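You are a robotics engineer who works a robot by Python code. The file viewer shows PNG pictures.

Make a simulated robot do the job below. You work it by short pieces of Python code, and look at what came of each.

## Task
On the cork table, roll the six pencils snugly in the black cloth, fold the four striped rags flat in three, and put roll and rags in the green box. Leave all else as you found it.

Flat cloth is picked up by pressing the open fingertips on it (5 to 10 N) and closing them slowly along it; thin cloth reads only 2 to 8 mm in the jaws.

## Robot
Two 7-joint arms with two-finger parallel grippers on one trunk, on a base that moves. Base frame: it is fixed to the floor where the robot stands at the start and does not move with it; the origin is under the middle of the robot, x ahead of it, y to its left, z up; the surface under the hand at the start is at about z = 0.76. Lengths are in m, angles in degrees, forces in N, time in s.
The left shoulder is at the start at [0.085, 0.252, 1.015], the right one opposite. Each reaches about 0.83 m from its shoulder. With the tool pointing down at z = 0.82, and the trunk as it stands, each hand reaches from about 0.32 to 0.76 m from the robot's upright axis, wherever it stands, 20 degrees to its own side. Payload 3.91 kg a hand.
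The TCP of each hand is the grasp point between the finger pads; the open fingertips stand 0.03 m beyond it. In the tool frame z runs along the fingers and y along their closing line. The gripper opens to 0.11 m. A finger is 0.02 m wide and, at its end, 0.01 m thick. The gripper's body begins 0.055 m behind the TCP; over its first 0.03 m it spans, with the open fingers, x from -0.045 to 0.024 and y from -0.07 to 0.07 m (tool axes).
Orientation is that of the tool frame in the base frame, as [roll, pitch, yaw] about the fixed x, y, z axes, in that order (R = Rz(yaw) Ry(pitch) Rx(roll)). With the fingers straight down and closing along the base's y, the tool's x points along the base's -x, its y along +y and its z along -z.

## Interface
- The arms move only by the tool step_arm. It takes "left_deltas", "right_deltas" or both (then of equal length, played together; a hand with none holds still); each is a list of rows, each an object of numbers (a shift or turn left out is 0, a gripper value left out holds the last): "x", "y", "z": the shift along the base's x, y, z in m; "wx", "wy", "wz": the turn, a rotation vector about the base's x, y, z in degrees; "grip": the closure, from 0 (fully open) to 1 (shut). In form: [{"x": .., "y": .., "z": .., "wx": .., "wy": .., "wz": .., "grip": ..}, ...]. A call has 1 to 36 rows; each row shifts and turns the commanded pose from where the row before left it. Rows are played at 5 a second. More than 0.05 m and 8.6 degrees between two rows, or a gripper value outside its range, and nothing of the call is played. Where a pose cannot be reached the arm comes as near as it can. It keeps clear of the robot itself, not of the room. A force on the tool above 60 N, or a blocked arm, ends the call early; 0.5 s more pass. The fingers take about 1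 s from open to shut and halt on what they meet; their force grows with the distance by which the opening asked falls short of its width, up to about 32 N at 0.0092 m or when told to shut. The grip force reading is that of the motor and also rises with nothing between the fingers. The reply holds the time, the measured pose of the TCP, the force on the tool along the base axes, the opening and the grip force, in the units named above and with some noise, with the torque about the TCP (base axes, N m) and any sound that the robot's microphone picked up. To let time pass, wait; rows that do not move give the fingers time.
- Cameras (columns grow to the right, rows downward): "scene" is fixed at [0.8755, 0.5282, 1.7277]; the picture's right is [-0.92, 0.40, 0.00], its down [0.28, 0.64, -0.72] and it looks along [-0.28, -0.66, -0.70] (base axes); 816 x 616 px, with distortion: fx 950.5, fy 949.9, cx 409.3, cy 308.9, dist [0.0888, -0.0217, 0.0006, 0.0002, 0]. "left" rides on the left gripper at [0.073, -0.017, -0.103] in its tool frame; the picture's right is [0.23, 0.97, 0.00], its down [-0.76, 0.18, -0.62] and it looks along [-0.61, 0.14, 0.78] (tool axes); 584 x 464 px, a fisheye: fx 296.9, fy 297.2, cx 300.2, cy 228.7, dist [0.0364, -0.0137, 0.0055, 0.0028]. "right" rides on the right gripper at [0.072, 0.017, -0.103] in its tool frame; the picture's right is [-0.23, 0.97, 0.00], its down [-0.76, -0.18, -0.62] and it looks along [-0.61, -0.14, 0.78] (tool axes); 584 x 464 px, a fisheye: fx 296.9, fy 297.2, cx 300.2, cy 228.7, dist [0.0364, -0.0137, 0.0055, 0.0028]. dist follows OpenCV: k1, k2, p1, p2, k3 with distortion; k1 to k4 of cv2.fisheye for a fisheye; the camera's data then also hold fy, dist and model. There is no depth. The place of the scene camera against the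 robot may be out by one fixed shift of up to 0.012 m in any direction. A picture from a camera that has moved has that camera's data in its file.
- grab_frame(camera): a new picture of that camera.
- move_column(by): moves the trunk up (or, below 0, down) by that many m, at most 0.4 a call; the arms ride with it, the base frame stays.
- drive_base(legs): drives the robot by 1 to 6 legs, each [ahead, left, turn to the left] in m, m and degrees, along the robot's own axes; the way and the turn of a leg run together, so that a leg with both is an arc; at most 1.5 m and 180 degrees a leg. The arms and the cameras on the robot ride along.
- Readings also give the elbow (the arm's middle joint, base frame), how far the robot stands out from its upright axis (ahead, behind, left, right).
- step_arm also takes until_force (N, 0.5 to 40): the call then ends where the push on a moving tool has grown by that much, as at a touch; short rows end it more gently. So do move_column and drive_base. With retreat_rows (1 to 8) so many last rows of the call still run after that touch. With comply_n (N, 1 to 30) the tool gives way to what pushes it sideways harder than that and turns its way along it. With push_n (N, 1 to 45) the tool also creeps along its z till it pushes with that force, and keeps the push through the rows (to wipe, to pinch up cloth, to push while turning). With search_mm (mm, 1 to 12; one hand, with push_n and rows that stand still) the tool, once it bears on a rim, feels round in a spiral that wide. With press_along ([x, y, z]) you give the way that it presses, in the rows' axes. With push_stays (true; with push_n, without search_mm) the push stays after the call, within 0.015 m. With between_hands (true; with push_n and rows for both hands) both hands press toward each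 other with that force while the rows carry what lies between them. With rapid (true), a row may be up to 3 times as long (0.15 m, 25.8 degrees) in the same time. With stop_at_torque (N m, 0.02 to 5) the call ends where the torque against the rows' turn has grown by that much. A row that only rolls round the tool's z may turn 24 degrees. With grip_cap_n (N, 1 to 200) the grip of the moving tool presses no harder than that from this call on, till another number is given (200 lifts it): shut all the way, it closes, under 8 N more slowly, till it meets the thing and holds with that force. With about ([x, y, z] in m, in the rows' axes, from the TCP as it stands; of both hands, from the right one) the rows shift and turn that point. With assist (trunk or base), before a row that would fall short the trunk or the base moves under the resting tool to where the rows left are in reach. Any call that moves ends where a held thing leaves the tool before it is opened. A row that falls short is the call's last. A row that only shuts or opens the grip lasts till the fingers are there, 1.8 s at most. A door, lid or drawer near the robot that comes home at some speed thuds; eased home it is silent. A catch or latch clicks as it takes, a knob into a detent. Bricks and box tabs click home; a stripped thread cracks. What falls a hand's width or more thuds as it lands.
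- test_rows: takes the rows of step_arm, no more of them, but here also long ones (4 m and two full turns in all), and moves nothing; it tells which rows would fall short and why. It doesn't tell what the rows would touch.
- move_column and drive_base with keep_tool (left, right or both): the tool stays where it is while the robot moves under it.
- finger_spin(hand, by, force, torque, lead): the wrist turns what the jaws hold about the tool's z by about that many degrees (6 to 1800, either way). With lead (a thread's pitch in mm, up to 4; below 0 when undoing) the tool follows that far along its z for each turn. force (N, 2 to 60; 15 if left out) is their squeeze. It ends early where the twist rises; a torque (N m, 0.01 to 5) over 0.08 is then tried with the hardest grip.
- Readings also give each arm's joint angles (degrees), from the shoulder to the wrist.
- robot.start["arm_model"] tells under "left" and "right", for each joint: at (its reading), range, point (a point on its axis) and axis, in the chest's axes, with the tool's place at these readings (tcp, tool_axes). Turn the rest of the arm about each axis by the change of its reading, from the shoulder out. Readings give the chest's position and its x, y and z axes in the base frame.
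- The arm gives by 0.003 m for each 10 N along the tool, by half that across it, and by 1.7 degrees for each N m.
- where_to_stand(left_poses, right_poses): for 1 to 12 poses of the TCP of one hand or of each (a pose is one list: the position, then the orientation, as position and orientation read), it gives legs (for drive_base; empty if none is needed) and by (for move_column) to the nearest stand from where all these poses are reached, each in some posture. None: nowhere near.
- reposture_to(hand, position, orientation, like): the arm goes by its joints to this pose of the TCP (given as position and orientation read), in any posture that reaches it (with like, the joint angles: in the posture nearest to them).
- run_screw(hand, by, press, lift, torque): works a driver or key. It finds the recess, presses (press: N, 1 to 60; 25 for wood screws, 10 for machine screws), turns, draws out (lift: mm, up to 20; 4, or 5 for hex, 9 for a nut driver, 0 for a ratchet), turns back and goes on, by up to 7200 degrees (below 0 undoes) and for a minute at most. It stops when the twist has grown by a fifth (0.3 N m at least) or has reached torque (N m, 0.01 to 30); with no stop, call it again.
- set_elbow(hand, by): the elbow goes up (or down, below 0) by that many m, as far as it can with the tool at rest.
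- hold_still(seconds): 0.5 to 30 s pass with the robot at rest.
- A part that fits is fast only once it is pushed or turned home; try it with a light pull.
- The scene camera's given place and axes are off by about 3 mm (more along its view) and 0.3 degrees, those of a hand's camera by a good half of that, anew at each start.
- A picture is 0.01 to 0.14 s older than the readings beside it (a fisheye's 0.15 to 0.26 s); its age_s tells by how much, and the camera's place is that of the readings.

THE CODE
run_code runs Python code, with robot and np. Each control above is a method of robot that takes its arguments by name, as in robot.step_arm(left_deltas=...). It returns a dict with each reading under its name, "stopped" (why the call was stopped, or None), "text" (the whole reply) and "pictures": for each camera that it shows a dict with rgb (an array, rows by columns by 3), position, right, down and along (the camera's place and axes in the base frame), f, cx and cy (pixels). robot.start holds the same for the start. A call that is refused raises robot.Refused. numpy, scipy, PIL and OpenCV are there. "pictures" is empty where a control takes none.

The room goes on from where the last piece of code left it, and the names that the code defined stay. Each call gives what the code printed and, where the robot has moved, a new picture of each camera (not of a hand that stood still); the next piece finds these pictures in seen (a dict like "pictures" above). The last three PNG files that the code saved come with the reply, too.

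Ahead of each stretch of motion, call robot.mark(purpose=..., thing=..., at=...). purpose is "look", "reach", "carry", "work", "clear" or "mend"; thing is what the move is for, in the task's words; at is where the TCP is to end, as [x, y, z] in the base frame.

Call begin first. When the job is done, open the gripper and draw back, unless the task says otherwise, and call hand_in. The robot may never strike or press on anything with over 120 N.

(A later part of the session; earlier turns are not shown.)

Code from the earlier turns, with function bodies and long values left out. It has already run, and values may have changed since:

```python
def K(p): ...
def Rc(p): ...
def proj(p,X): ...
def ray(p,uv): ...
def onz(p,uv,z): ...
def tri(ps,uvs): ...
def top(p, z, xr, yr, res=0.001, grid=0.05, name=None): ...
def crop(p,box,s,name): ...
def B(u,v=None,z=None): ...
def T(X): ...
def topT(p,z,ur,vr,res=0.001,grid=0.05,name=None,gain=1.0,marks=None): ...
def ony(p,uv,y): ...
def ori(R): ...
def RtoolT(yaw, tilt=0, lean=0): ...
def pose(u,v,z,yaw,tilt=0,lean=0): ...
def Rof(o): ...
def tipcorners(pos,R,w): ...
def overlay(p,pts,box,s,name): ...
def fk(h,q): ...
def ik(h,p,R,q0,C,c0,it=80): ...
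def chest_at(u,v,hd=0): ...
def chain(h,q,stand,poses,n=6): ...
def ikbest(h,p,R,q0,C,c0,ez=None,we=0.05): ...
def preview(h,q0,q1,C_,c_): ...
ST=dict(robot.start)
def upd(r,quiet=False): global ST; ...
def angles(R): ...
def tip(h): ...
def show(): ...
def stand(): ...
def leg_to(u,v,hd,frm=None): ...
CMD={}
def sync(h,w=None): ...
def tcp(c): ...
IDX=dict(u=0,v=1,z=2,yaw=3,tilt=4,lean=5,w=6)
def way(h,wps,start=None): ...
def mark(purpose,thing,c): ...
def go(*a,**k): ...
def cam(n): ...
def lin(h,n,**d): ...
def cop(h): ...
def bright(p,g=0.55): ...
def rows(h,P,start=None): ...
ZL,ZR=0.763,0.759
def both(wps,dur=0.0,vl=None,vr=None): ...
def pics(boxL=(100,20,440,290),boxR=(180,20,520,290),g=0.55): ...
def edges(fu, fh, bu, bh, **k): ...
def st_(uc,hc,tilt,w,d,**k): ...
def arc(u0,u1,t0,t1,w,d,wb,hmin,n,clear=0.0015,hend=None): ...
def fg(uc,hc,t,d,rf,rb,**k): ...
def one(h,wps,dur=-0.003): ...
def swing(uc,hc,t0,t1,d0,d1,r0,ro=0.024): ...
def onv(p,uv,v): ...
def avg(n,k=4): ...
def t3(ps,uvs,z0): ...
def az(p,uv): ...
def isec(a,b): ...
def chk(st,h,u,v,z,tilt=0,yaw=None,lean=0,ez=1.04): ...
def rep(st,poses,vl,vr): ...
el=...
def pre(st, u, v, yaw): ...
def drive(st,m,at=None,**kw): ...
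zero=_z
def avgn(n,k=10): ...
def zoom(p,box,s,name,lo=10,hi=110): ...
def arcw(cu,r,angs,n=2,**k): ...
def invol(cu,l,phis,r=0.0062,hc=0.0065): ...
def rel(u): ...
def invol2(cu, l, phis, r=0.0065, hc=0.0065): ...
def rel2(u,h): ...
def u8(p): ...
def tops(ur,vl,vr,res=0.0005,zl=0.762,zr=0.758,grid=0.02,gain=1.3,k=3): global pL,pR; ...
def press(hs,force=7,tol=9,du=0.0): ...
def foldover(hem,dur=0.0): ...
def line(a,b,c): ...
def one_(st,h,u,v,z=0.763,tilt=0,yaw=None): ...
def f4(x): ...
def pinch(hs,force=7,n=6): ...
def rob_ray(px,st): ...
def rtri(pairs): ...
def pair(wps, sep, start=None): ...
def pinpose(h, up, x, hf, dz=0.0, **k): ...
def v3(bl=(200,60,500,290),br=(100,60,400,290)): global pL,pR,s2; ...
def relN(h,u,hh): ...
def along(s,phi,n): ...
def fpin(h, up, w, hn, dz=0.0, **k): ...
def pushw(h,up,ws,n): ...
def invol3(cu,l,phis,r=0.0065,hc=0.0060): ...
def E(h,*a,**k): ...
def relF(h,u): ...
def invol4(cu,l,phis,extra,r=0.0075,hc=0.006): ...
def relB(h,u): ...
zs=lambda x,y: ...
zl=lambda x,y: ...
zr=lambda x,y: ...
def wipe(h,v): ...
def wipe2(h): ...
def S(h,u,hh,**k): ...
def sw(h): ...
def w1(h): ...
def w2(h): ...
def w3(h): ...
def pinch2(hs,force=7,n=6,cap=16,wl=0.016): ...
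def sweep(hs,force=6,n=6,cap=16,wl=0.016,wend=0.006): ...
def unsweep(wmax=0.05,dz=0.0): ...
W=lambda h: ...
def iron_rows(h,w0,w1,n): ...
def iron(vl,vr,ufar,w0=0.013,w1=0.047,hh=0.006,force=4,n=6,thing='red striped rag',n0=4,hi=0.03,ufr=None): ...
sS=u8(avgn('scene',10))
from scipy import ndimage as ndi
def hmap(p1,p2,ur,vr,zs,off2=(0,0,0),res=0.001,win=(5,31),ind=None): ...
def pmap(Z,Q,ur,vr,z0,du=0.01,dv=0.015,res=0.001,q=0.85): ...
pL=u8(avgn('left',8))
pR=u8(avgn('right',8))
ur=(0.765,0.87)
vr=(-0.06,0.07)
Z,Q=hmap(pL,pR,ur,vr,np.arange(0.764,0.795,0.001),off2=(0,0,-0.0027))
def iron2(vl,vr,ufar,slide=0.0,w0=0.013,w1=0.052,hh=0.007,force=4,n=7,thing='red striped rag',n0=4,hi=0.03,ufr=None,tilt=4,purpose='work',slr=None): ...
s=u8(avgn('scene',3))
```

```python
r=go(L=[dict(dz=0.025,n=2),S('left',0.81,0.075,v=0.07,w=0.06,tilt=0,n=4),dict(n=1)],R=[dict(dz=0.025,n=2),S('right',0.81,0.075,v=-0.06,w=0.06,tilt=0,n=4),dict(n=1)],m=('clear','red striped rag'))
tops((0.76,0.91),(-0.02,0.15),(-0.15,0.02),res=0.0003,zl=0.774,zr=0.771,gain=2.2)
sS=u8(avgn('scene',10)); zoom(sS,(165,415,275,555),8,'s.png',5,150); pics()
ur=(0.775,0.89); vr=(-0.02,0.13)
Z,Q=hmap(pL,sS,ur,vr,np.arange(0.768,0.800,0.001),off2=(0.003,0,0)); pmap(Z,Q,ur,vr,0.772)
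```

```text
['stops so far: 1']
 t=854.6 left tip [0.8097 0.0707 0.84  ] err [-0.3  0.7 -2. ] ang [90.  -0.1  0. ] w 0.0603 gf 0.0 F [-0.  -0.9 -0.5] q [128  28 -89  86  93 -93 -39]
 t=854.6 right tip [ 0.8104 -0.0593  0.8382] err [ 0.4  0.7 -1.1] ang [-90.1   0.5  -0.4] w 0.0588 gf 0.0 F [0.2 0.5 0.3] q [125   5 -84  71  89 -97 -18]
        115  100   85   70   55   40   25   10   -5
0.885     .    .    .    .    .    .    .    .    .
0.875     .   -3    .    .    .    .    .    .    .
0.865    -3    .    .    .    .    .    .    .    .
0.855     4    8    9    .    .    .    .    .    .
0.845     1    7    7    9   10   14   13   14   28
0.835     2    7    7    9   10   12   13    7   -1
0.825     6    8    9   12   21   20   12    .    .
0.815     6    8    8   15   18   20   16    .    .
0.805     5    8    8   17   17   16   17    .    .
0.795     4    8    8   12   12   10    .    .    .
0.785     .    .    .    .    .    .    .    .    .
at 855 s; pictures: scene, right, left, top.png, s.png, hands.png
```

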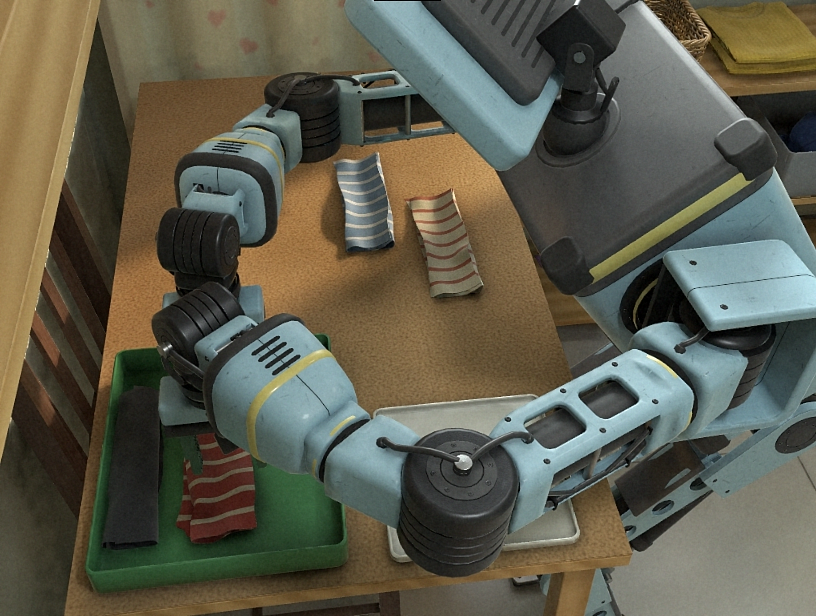

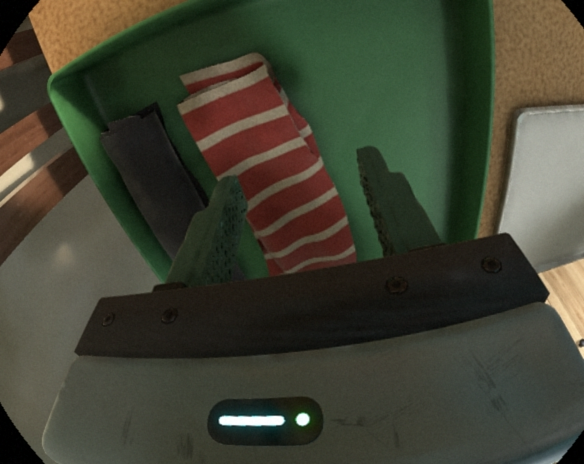

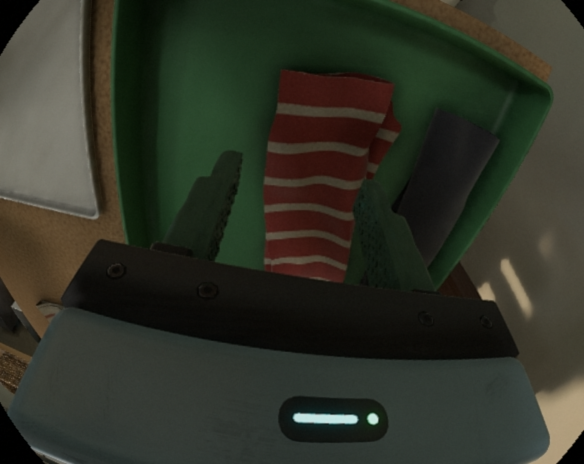

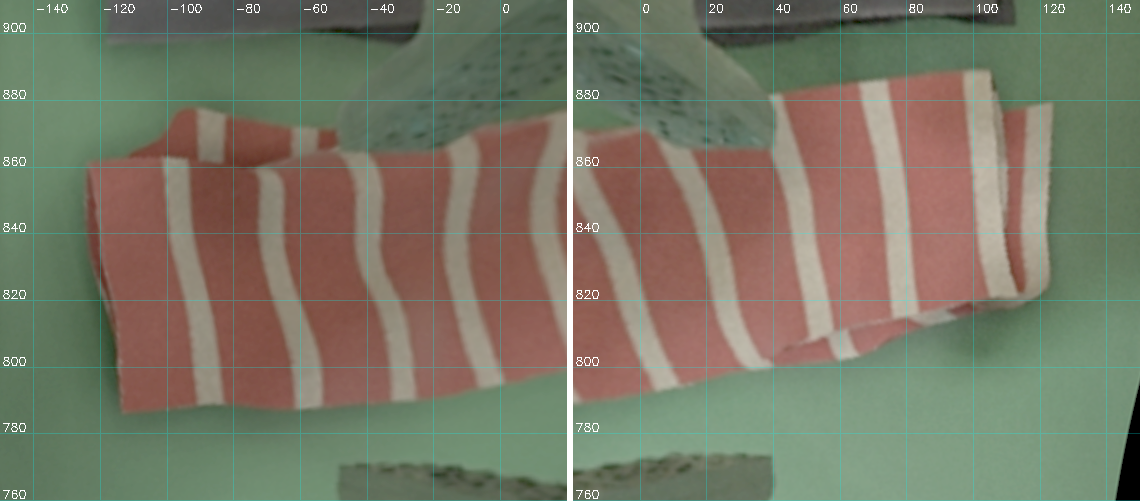

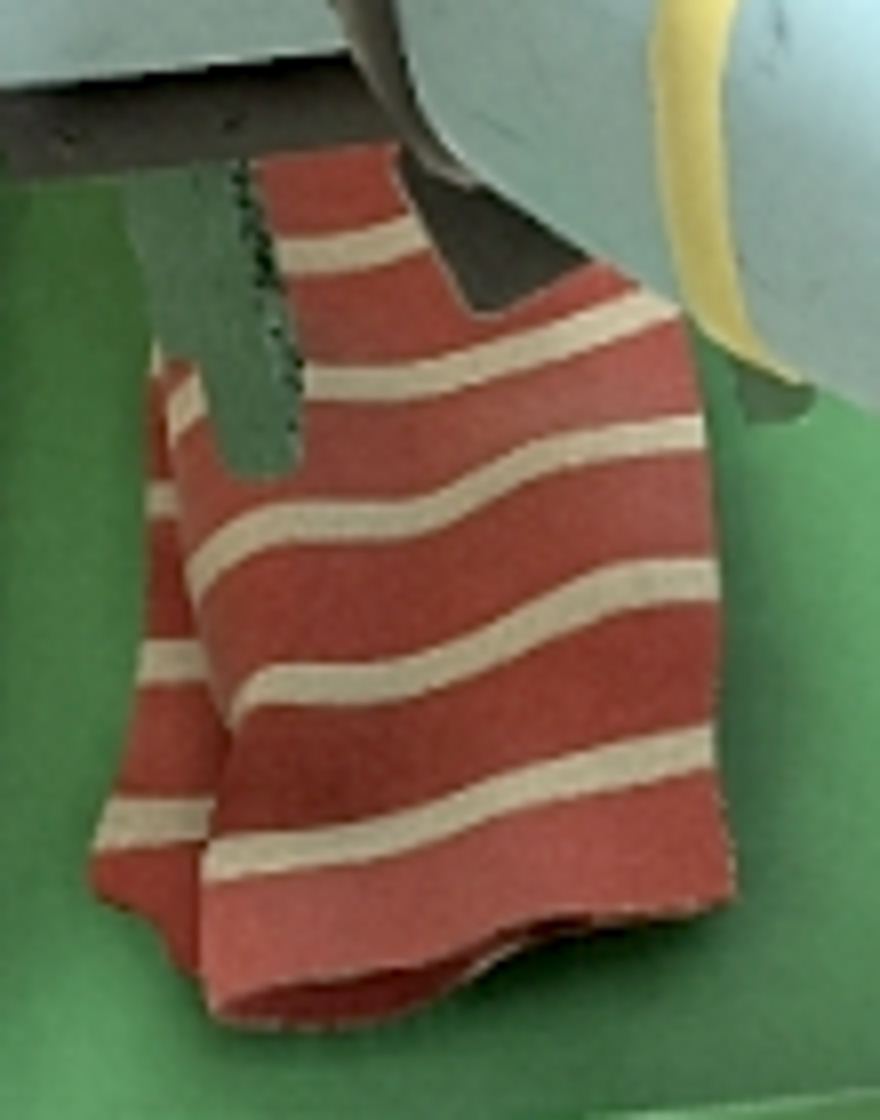

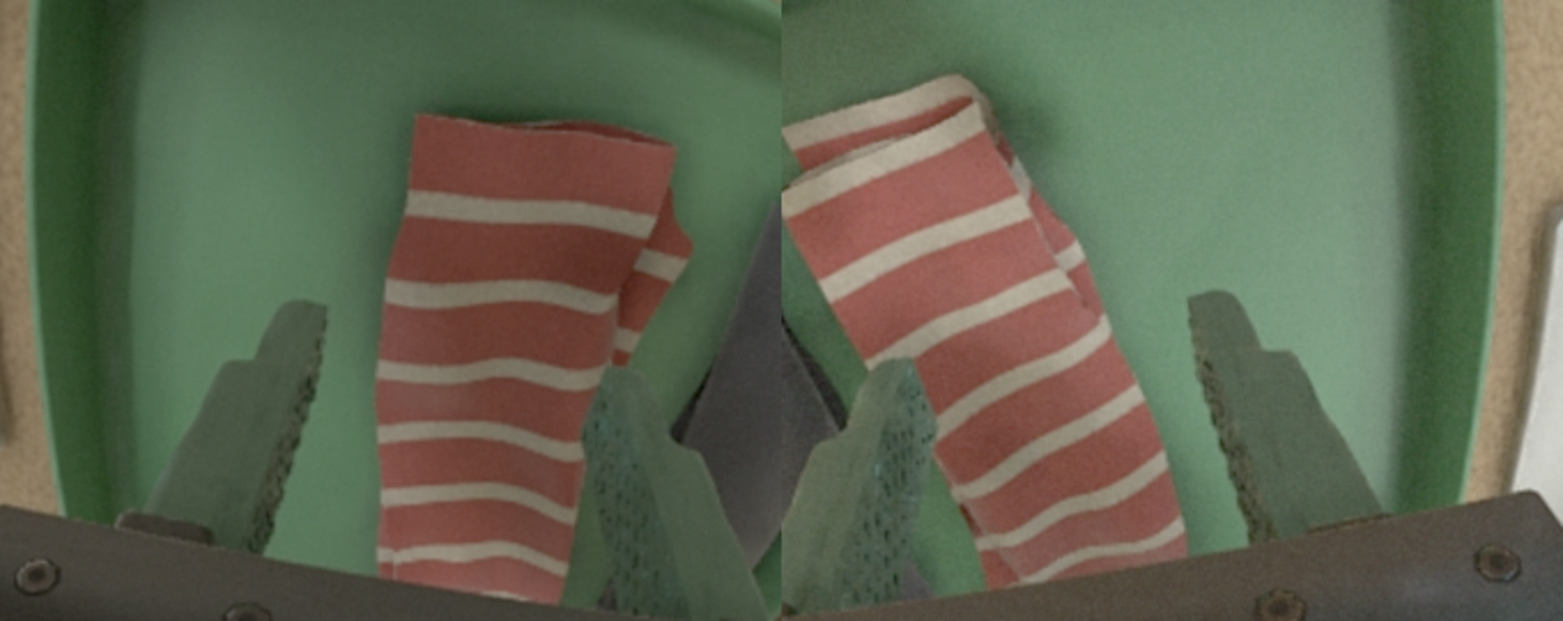

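```python
go(L=[S('left',0.824,0.03,v=0.058,w=0.013,tilt=1,n=4),S('left',0.824,0.008,n=3)],m=('mend','red striped rag'),quiet=True)
c=CMD['left'].copy(); c[2]-=0.001
P=[c.copy() for i in range(5)]+[np.r_[c[0]+d,c[1:]] for d in (0.003,0.007,0.011,0.015,0.018,0.018)]
go(L=np.array(P),push_n=4)
r=go(L=[dict(dz=0.025,n=2),S('left',0.81,0.075,v=0.07,w=0.04,tilt=0,n=4),dict(n=1)],m=('clear','red striped rag'))
tops((0.76,0.91),(-0.02,0.15),(-0.15,0.02),res=0.0003,zl=0.774,zr=0.771,gain=2.2)
sS=u8(avgn('scene',10)); zoom(sS,(155,415,265,555),8,'s.png',5,150)
ur=(0.795,0.90); vr=(-0.02,0.13)
Z,Q=hmap(pL,sS,ur,vr,np.arange(0.768,0.800,0.001),off2=(0.003,0,0)); pmap(Z,Q,ur,vr,0.772)
```

```text
['stops so far: 1']
   ['stops so far: 1']
 t=859.0 left tip [0.841  0.0583 0.7689] err [0. 0. 0.] ang [90.1  0.9  0.1] w 0.0122 gf 0.1 F [-1.4 -1.3  3.9] q [122  22 -92  74  89 -88 -44]
   ['stops so far: 1']
 t=860.8 left tip [0.8104 0.0699 0.8402] err [ 0.4 -0.1 -1.8] ang [90.  -0.5 -0. ] w 0.0403 gf 0.1 F [-0.4 -0.8 -0.6] q [129  29 -89  86  93 -93 -39]
        115  100   85   70   55   40   25   10   -5
0.895     .   -4    .    .    .    .    .    .    .
0.885    -4    .    .    .    .    .    .    .    .
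0.875    -2    6    8   11   15    .    .    .    .
0.865    -2    5    5    5    7    .    .    .    .
0.855     0    6    5    5    8    .    .    .    .
0.845     5    7    7    6    9    .    .    .    .
0.835     3    6    7   11   13   16   13    9    2
0.825     4    7    7   13   14   14   12    .    .
0.815     .    .    .    .   17   15   13    .    .
0.805     .    .    .    .    .    .    .    .    .
at 861 s; pictures: scene, left, top.png, s.png
```

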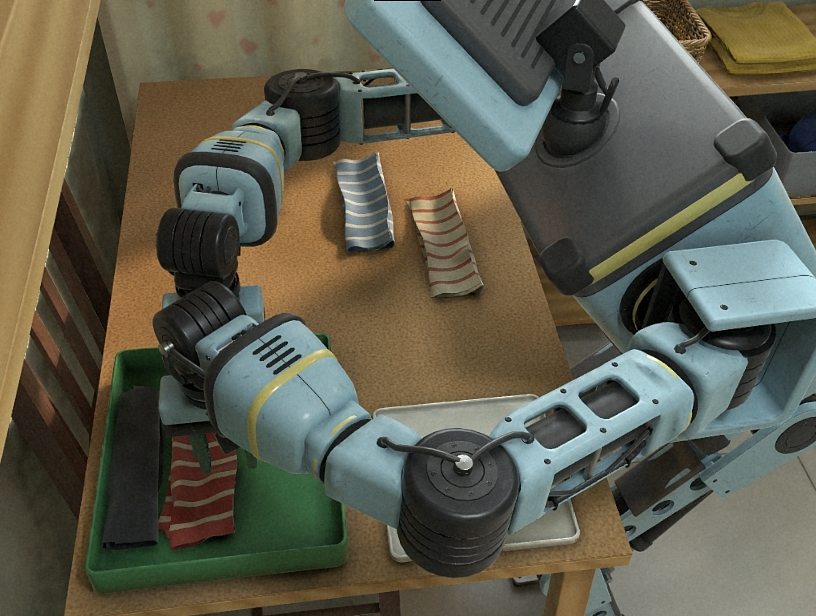

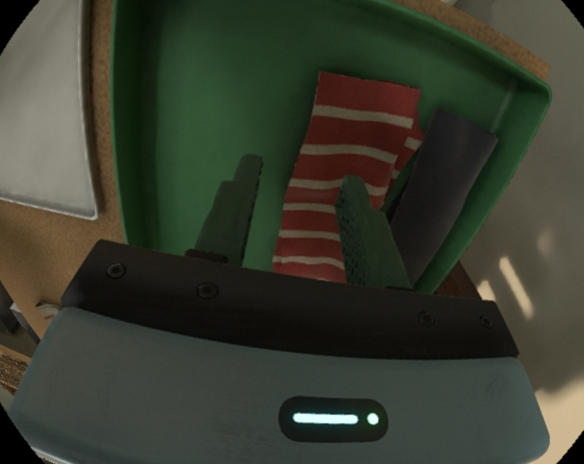

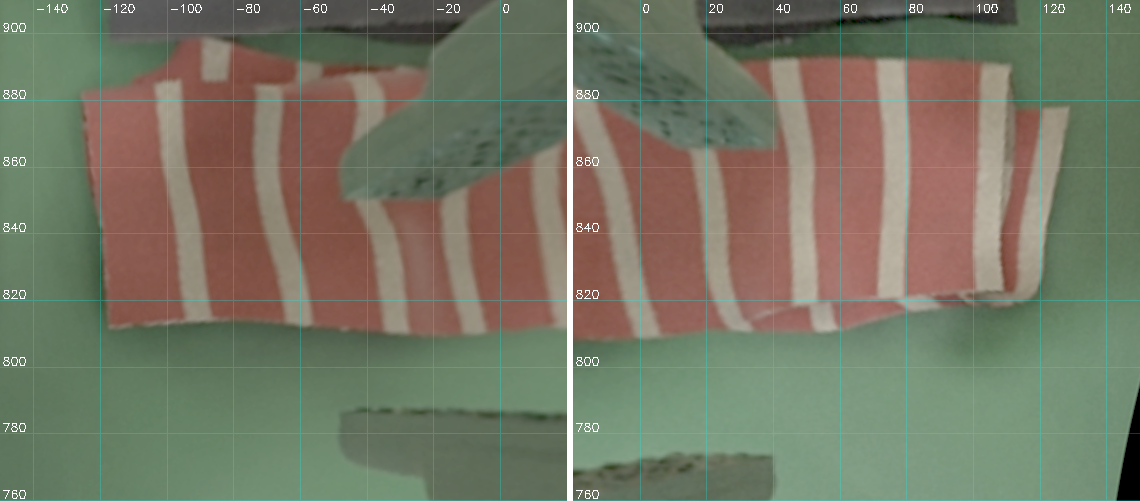

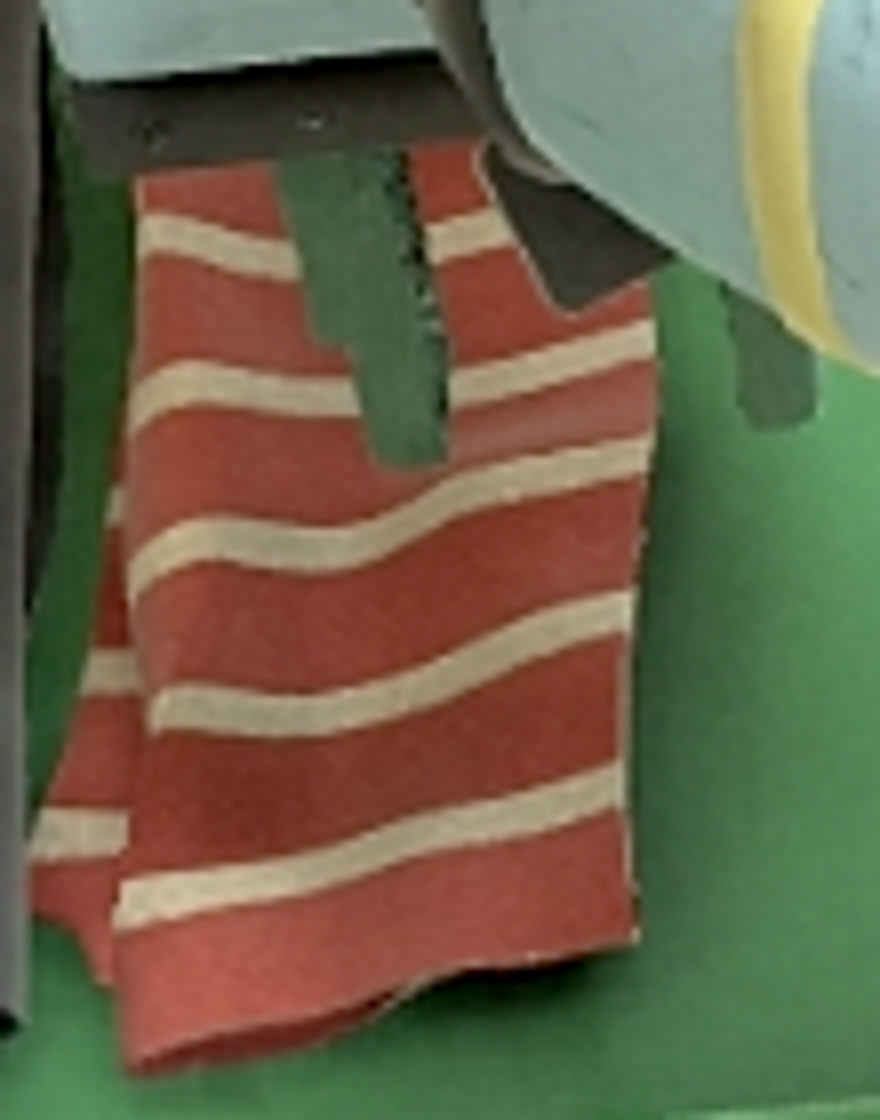

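```python
print([ (j['range']) for j in robot.start['arm_model']['left']['joints']] if 'joints' in robot.start['arm_model']['left'] else robot.start['arm_model']['left'])
stC=(0.22,-0.375,-9)
a=pre(stC,0.747,-0.481,0); b=pre(stC,0.747,-0.697,0); print(a,b)
go(L=[dict(z=ZL+0.10,n=2),dict(**a,z=ZL+0.10,tilt=0,lean=0,n=14),dict(z=ZL,n=5)],R=[dict(z=ZR+0.10,n=2),dict(**b,z=ZR+0.10,tilt=0,lean=0,n=14),dict(z=ZR,n=5)],test=True)
go(L=[dict(z=ZL+0.10,n=2),dict(u=0.72,v=0.093,yaw=0,z=ZL+0.10,tilt=0,lean=0,n=14),dict(z=ZL,n=5),dict(u=0.82,n=4),dict(u=0.88,z=ZL+0.06,n=4)],R=[dict(z=ZR+0.10,n=2),dict(u=0.72,v=-0.093,yaw=0,z=ZR+0.10,tilt=0,lean=0,n=14),dict(z=ZR,n=5),dict(u=0.82,n=4),dict(u=0.88,z=ZR+0.06,n=4)],test=True)
```

```text
{'at': [146.03, 14.7, -83.98, 99.58, -67.95, 97.56, -92.46], 'range': [[-66.0, 170.0], [-23.0, 147.0], [-147.0, 147.0], [2.0, 144.0], [-164.0, 164.0], [-115.0, 115.0], [-172.0, 172.0]], 'point': [[0.02, 0.182, 0.0], [0.02, 0.252, 0.0], [0.074, 0.2773, 0.0801], [0.2015, 0.3076, 0.275], [0.2142, 0.2129, 0.3129], [0.2065, 0.0059, 0.3402], [0.2381, 0.0061, 0.2952]], 'axis': [[0.0, -1.0, 0.0], [-0.8293, 0.0, 0.5588], [-0.5405, -0.2537, -0.8022], [0.8396, -0.1014, -0.5337], [0.0367, 0.9908, -0.1306], [0.8176, 0.0454, 0.5741], [-0.5745, -0.0037, 0.8185]], 'slides': [False, False, False, False, False, False, False], 'tcp': [0.3156, 0.0066, 0.1847], 'tool_axes': [[-0.8185, -0.0025, -0.5745], [-0.0042, 1.0, 0.0016], [0.5745, 0.0037, -0.8185]]}
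{'u': np.float64(0.7808931747925871), 'v': np.float64(-0.09718914174501805), 'yaw': 15.600000000000001} {'u': np.float64(0.8389798560454845), 'v': np.float64(-0.3052322561733122), 'yaw': 15.600000000000001}
every row is in reach
every row is in reach
at 861 s; pictures: scene
```

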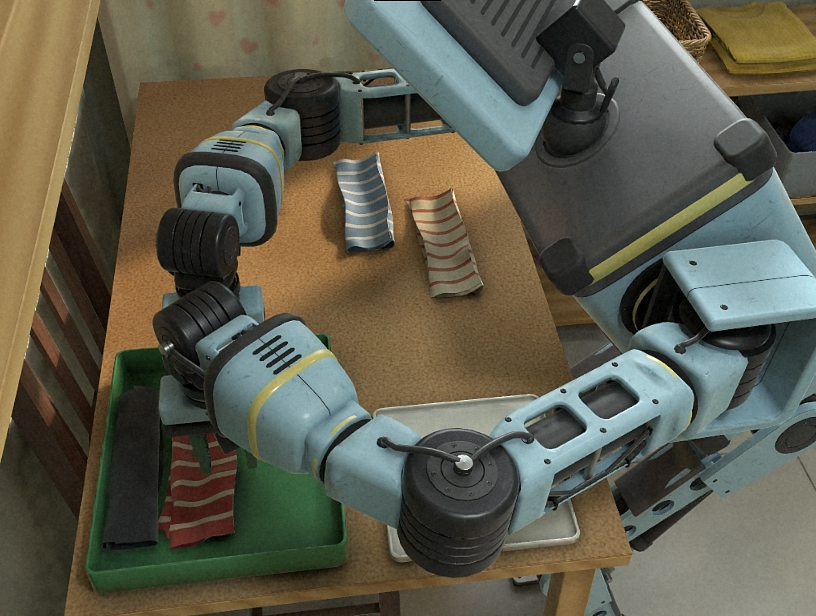

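```python
drive(stC,('reach','gray striped rag'),at=(0.747,-0.481,ZL+0.08))
Lw=[dict(u=0.752,v=-0.478,yaw=0,z=ZL+0.065,tilt=0,lean=0,w=0.038,n=16),dict(n=1)]; Rw=[dict(u=0.752,v=-0.700,yaw=0,z=ZR+0.065,tilt=0,lean=0,w=0.038,n=16),dict(n=1)]
go(L=Lw,R=Rw,test=True); show()
```

```text
stopped None stand [ 0.22  -0.375 -9.4  ]
every row is in reach
 t=863.8 left tip [ 0.8184 -0.3263  0.8396] ang [74.3 -0.5 -0.1] w 0.0403 gf 0.2 F [-0.5 -1.2 -0.8] q [129  29 -89  86  93 -93 -39] el [ 0.67 -0.06  1.04]
 t=863.8 right tip [ 0.7839 -0.4511  0.8376] ang [-105.7    0.7   -0.2] w 0.0588 gf 0.1 F [0.5 0.5 0.7] q [126   5 -85  71  90 -96 -18] el [ 0.59 -0.69  1.03]
at 864 s; pictures: scene, right, left
```

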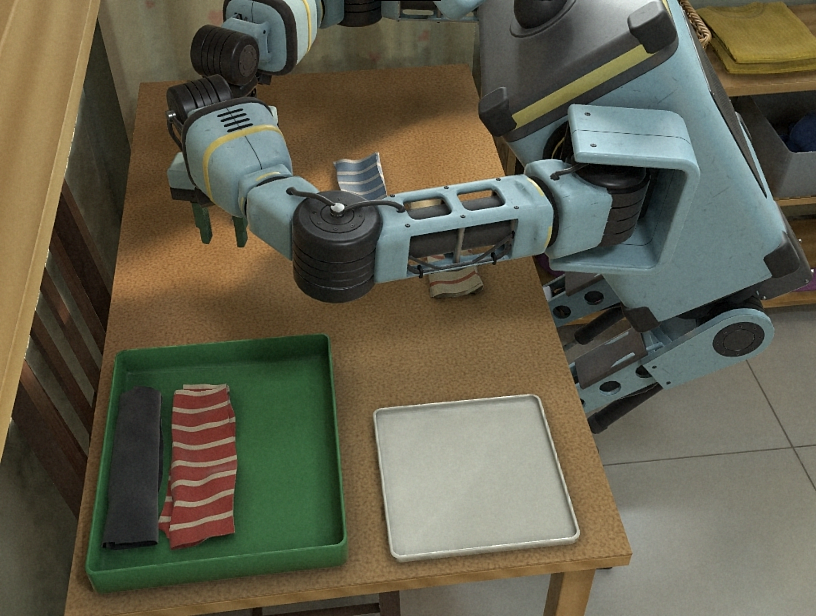

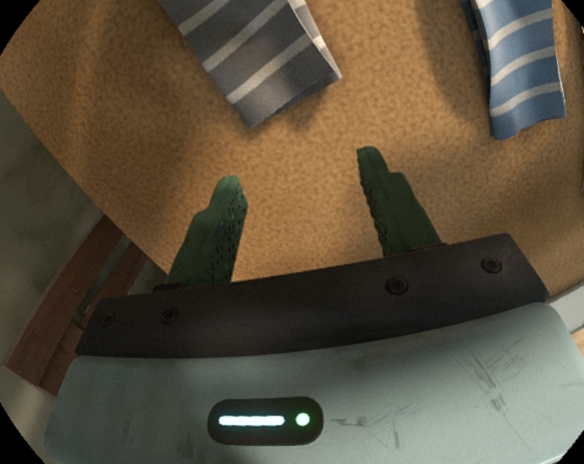

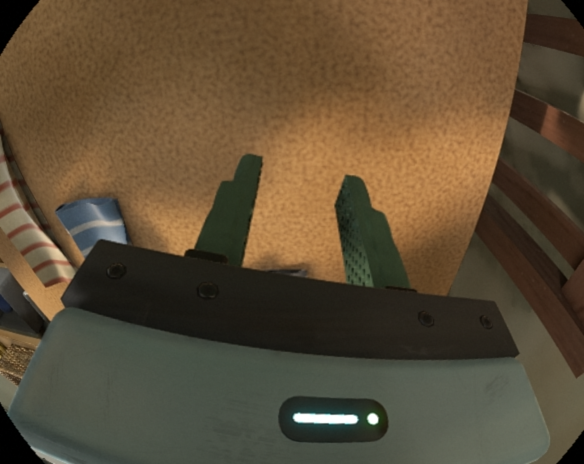

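```python
PL=way('left',Lw); PR=way('right',Rw)
r=go(L=PL[:11],R=PR[:11],m=('reach','gray striped rag'),quiet=True); el=T(ST['right_elbow']); print(el)
if el[1]>-0.86:
    r=go(L=PL[11:],R=PR[11:],m=('reach','gray striped rag'))
show()
tops((0.71,0.85),(-0.59,-0.43),(-0.75,-0.59),res=0.0003,zl=0.767,zr=0.763,gain=1.3)
```

```text
Traceback (most recent call last):
  File "code307", line 2, in <module>
    r=go(L=PL[:11],R=PR[:11],m=('reach','gray striped rag'),quiet=True); el=T(ST['right_elbow']); print(el)
  File "code16", line 6, in go
    with contextlib.redirect_stdout(b): r=_go(*a,**k)
                                          ~~~^^^^^^^^
  File "code14", line 38, in go
    r=robot.step_arm(**args,**kw); upd(r,quiet=True)
Refused: row 1 steps farther than a row can; nothing moved
at 864 s; pictures: scene
```

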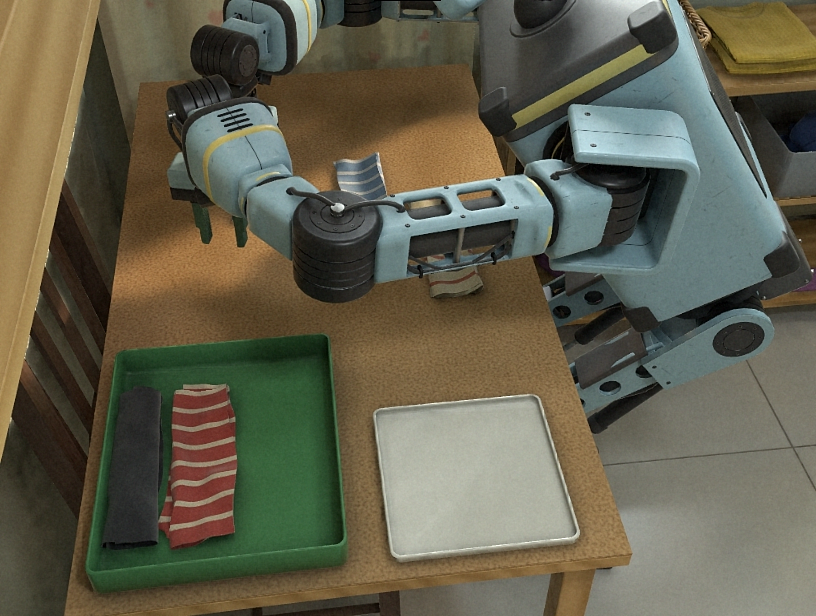

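```python
def ease(h,n,ramp=2,**tg):
    c=CMD[h].copy(); e=c.copy()
    for k,x in tg.items(): e[IDX[k]]=x
    v=np.minimum(np.minimum(np.arange(1,n+1),np.arange(n,0,-1)),ramp+1).astype(float); s=np.cumsum(v)/v.sum()
    return c+(e-c)*s[:,None]
PL=ease('left',16,u=0.752,v=-0.478,yaw=0,z=ZL+0.065,tilt=0,lean=0,w=0.038); PR=ease('right',16,u=0.752,v=-0.700,yaw=0,z=ZR+0.065,tilt=0,lean=0,w=0.038)
r=go(L=PL[:11],R=PR[:11],m=('reach','gray striped rag'),quiet=True); el=T(ST['right_elbow']); print(el)
if el[1]>-0.86:
    r=go(L=PL[11:],R=PR[11:],m=('reach','gray striped rag'))
show()
tops((0.71,0.85),(-0.59,-0.43),(-0.75,-0.59),res=0.0003,zl=0.767,zr=0.763,gain=1.3)
```

```text
['stops so far: 1']
[ 0.53092686 -0.83394731  1.0171    ]
   ['stops so far: 1']
 t=867.8 left tip [ 0.7518 -0.4778  0.829 ] err [-0.2  0.2  1. ] ang [0.1 0.  0. ] w 0.0372 gf 0.0 F [-0.5 -1.1 -0.5] q [127   7 -88  79  92 -92 -99]
 t=867.8 right tip [ 0.7515 -0.7006  0.8241] err [-0.5 -0.6  0.1] ang [-0.  -0.   0.1] w 0.0380 gf 0.1 F [0.4 0.6 0.6] q [ 123   41  -84   90   89  -95 -140]
 t=867.8 left tip [ 0.7518 -0.4778  0.829 ] ang [0.1 0.  0. ] w 0.0372 gf 0.0 F [-0.5 -1.1 -0.5] q [127   7 -88  79  92 -92 -99] el [ 0.68 -0.18  1.03]
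 t=867.8 right tip [ 0.7515 -0.7006  0.8241] ang [-0.  -0.   0.1] w 0.0380 gf 0.1 F [0.4 0.6 0.6] q [ 123   41  -84   90   89  -95 -140] el [ 0.5  -0.87  1.02]
at 868 s; pictures: scene, right, left, top.png
```

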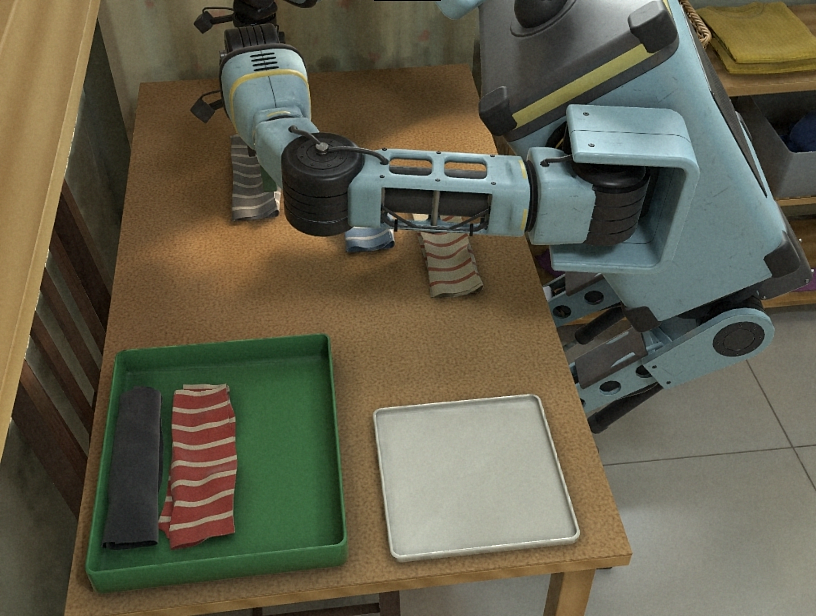

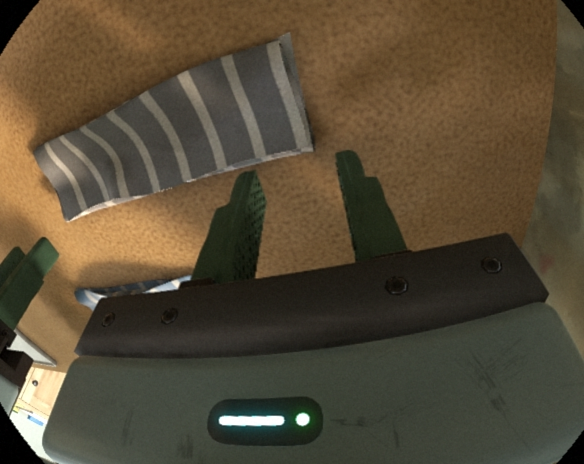

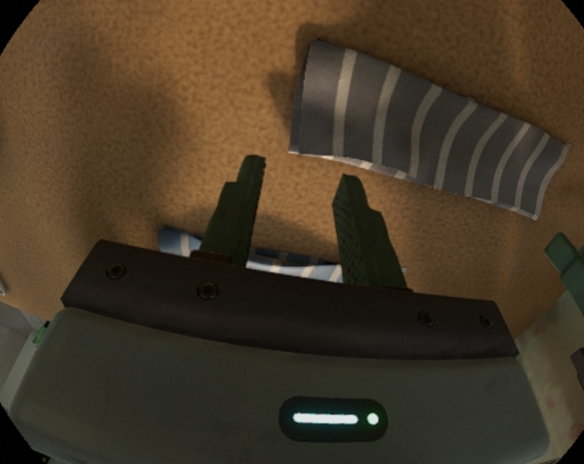

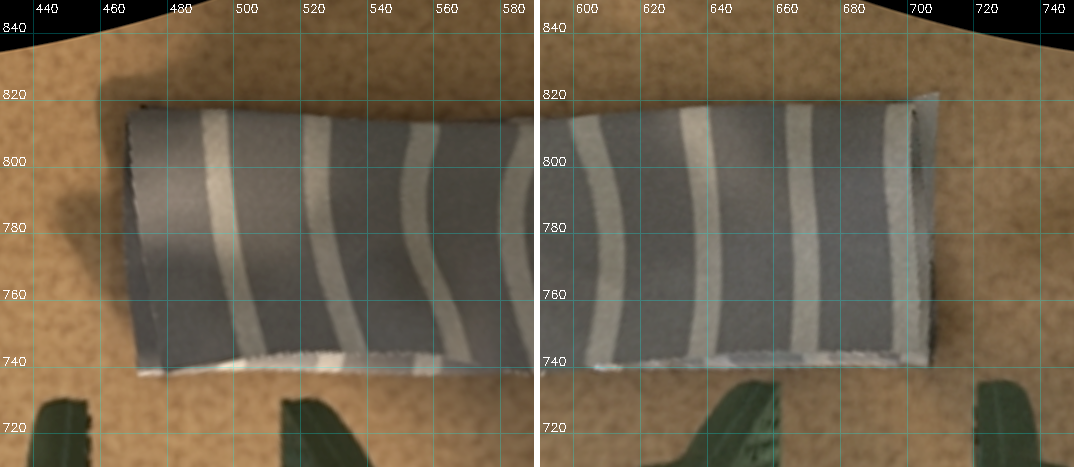

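```python
pL=u8(avgn('left',8)); pR=u8(avgn('right',8))
ur=(0.735,0.825); vr=(-0.72,-0.46)
lum=lambda im:np.log(im.astype(float).mean(2)+3)
Z,Q=hmap(pL,pR,ur,vr,np.arange(0.760,0.785,0.001),off2=(0,0,-0.004),ind=lum); pmap(Z,Q,ur,vr,0.762,q=0.7)
# the cork beside it, as the zero
Z,Q=hmap(pL,pR,(0.69,0.73),(-0.63,-0.55),np.arange(0.750,0.775,0.0005),off2=(0,0,-0.004),ind=lum,win=(21,21)); print('cork',np.median(Z),np.median(Q))
zoom(pL,(270,25,400,185),6,'l.png',15,150); zoom(pR,(220,25,350,185),6,'r.png',15,170)
```

```text
-475 -490 -505 -520 -535 -550 -565 -580 -595 -610 -625 -640 -655 -670 -685 -700
0.820     2    2    2   23    .    .    3    3    3    3   15   14    .    .    .    7
0.810     .    9    .   14   15   18   18   18   17   16   13   12   10   10   11   13
0.800     .    9    9   10   10   11   12   12   12   11   10    9    8    9   10   13
0.790     9    7    7    7    7    7    7    8    7    7    7    7    7    7    8   10
0.780     9    6    6    5    5    6    6    6    6    6    6    6    6    7    8    9
0.770     7    8    8    6    6    9    .    7    7    7    7    7    8    8    9   11
0.760     9   12   12    9    9    .    .   10   10   10   10   11   12   13   14   15
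0.750    17   17   17   15    .    .   21   15   15   16   16   17   17   17    .    .
0.740     .    .   11    9    9   18   21    .    .    .    .    8    9    .    .    .
cork 0.7639999999999985 0.8710562987170596
at 868 s; pictures: l.png, r.png
```

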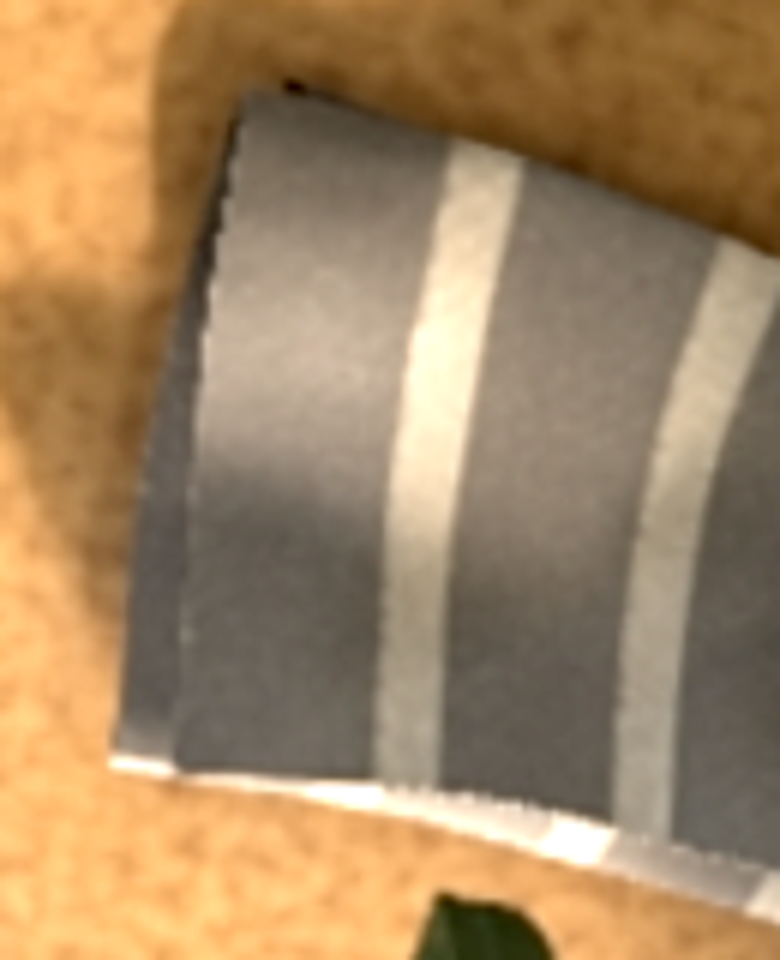

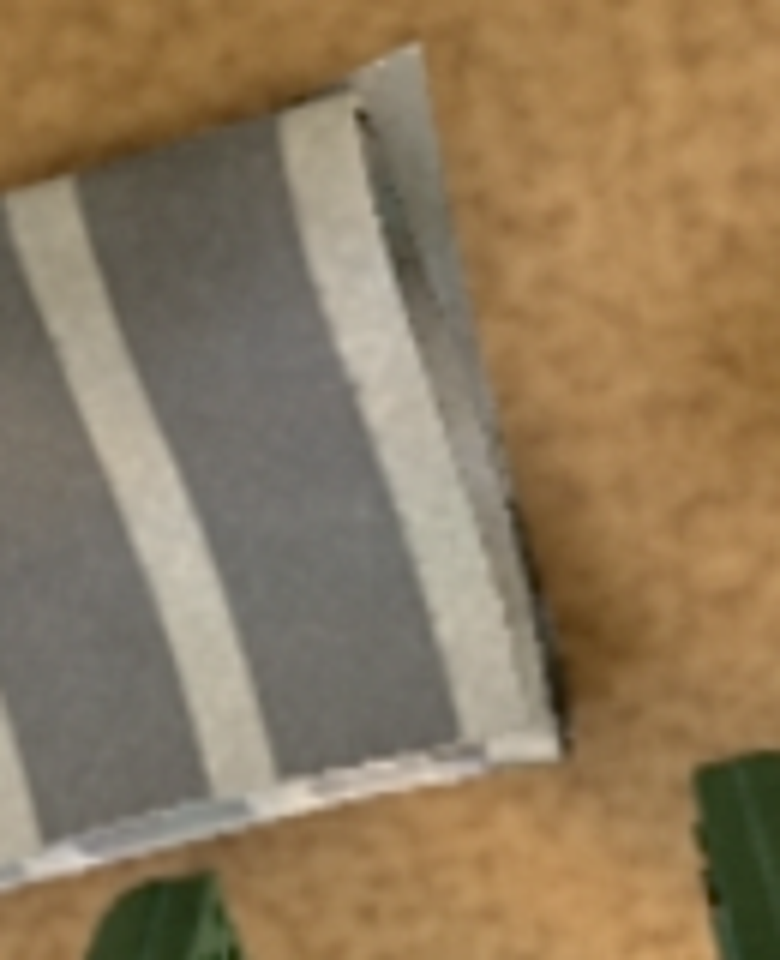

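```python
def sweepv(force=6,n=5,cap=16,wl=0.016,wend=0.005,rot=0,hs=('left','right')):
    P={}; a=np.radians(rot); e=np.array([-np.sin(a),np.cos(a)])
    for h,K,sg in (('left','L',-1),('right','R',1)):
        if h not in hs: continue
        c=CMD[h].copy(); w0=c[6]; f=sg*e; rows_=[]
        for w in np.linspace(w0,wl,n+1)[1:]: rows_.append(np.r_[c[:2]+f*(w0-w)/2,c[2:6],w])
        for i in range(3): rows_.append(np.r_[c[:2]+f*(w0-wend)/2,c[2:6],0.0])
        P[K]=np.array(rows_)
    r=go(**P,push_n=force,grip_cap_n=cap)
    for h in hs: CMD[h][6]=0.0
    return r
r=go(L=[dict(u=0.751,v=-0.483,z=ZL+0.005,lean=-2.7,n=5),dict(n=1)],R=[dict(u=0.751,v=-0.694,z=ZR+0.005,lean=2.7,n=5),dict(n=1)],m=('reach','gray striped rag'),grip_cap_n=200)
zero(); mark('work','gray striped rag',CMD['left'])
go(L=[dict(dz=-0.002,n=1),dict(n=5)],R=[dict(dz=-0.002,n=1),dict(n=5)],push_n=6,quiet=True)
print({h:cop(h) for h in ('left','right')}); show(); pics(boxL=(160,0,584,290),boxR=(0,0,424,290))
```

```text
['stops so far: 1']
 t=869.1 left tip [ 0.7511 -0.482   0.7679] err [ 0.1  1.  -0.1] ang [ 0.1  0.1 -2.6] w 0.0372 gf 0.1 F [-0.3 -1.1 -0.8] q [121   8 -90  80  87 -86 -98]
 t=869.1 right tip [ 0.7508 -0.6943  0.7638] err [-0.2 -0.3 -0.2] ang [ 0.1 -0.1  2.6] w 0.0380 gf 0.0 F [0.5 0.4 0.6] q [ 117   42  -84   90   86  -88 -141]
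   ['stops so far: 1']
{'left': array([ 16.4, -29.2]), 'right': array([ 3.3, 10.2])}
 t=870.5 left tip [ 0.7511 -0.4822  0.7636] ang [ 0.1 -0.1 -2.8] w 0.0369 gf 0.2 F [-0.7  1.3  5.7] q [120   8 -90  80  86 -86 -98] el [ 0.68 -0.17  0.99]
 t=870.5 right tip [ 0.7506 -0.6944  0.7595] ang [ 0.  -0.1  2.7] w 0.0377 gf 0.1 F [ 0.3 -0.3  6. ] q [ 116   42  -84   90   86  -88 -141] el [ 0.49 -0.87  0.98]
at 871 s; pictures: scene, right, left, hands.png
```

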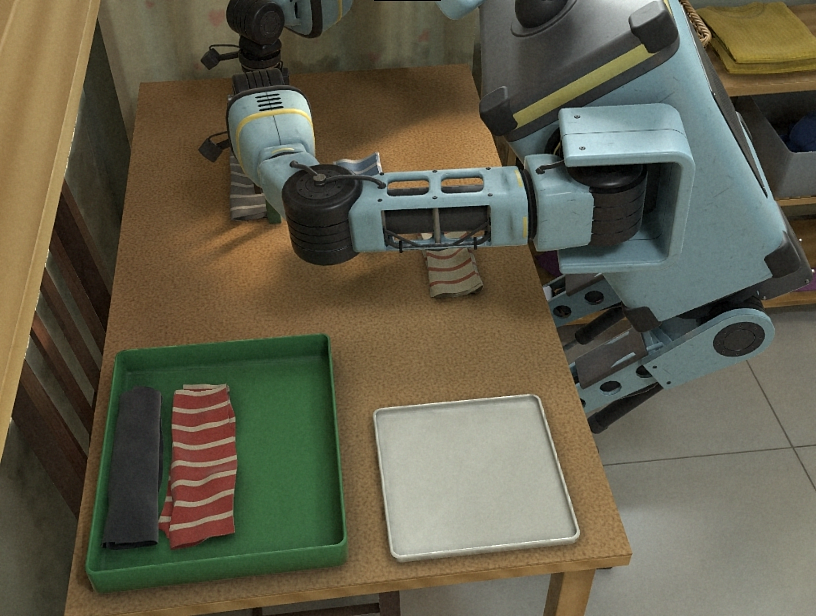

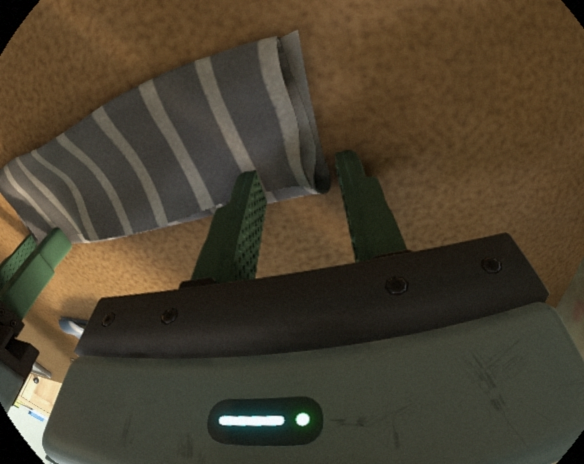

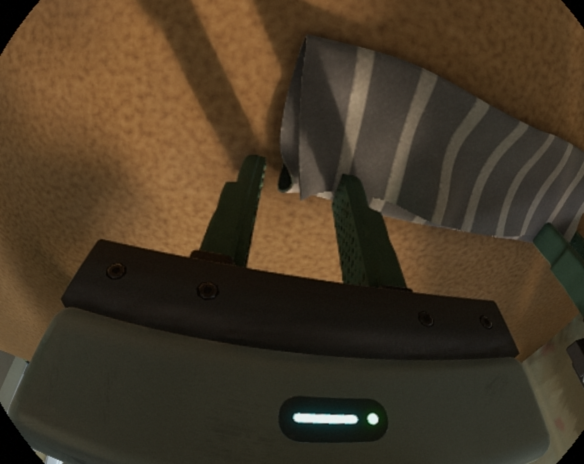

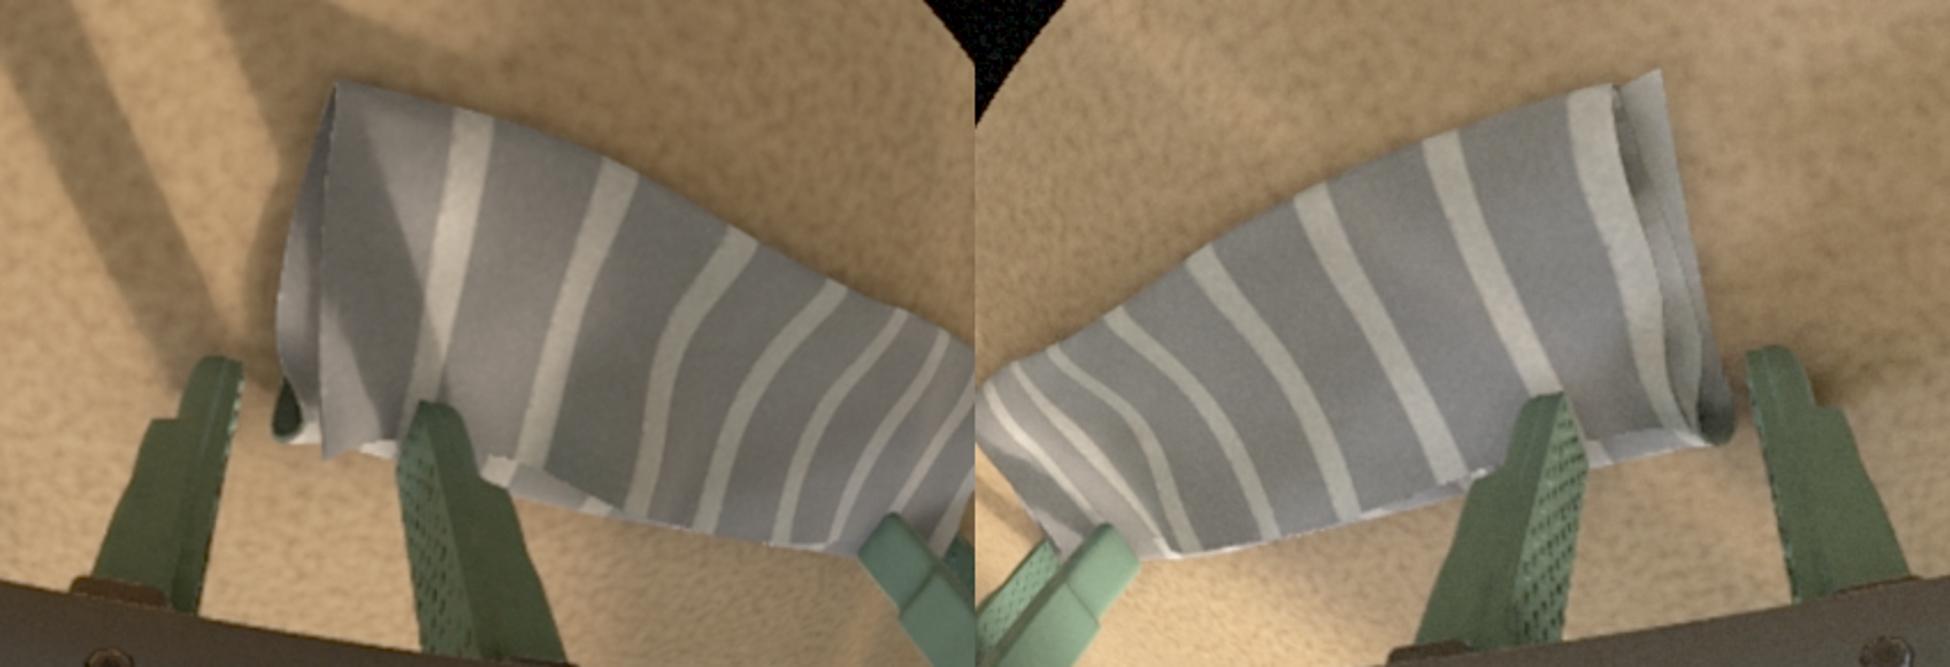

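```python
def sweepv(force=6,n=5,cap=16,wl=0.016,wend=0.005,rot=0,hs=('left','right'),dl=(2.3,1.8)):
    P={}; a=np.radians(rot); e=np.array([-np.sin(a),np.cos(a)])
    for h,K,sg,d in (('left','L',-1,dl[0]),('right','R',1,dl[1])):
        if h not in hs: continue
        c=CMD[h].copy(); w0=c[6]; f=sg*e; rows_=[]
        for i,w in enumerate(np.linspace(w0,wl,n+1)[1:]): rows_.append(np.r_[c[:2]+f*(w0-w)/2,c[2:5],c[5]+sg*d*min(1,(i+1.5)/n),w])
        for i in range(3): rows_.append(np.r_[c[:2]+f*(w0-wend)/2,c[2:5],c[5]+sg*d,0.0])
        P[K]=np.array(rows_)
    r=go(**P,push_n=force,grip_cap_n=cap)
    for h in hs: CMD[h][6]=0.0
    return r
for h in ('left','right'): CMD[h][6]=0.038
r=sweepv(); pics(boxL=(200,0,584,290),boxR=(0,0,384,290))
```

```text
['stops so far: 1']
 t=872.6 left tip [ 0.7507 -0.5001  0.7646] err [0. 0. 0.] ang [-0.2 -0.1 -5.2] w 0.0044 gf 16.5 F [-0.6 -1.5  6.7] q [120   7 -89  79  86 -84 -99]
 t=872.6 right tip [ 0.7504 -0.6788  0.7598] err [0. 0. 0.] ang [-0.4 -0.5  4.2] w 0.0117 gf 15.5 F [ 0.8 -2.4  7.3] q [ 116   41  -84   91   86  -87 -140]
at 873 s; pictures: scene, right, left, hands.png
```

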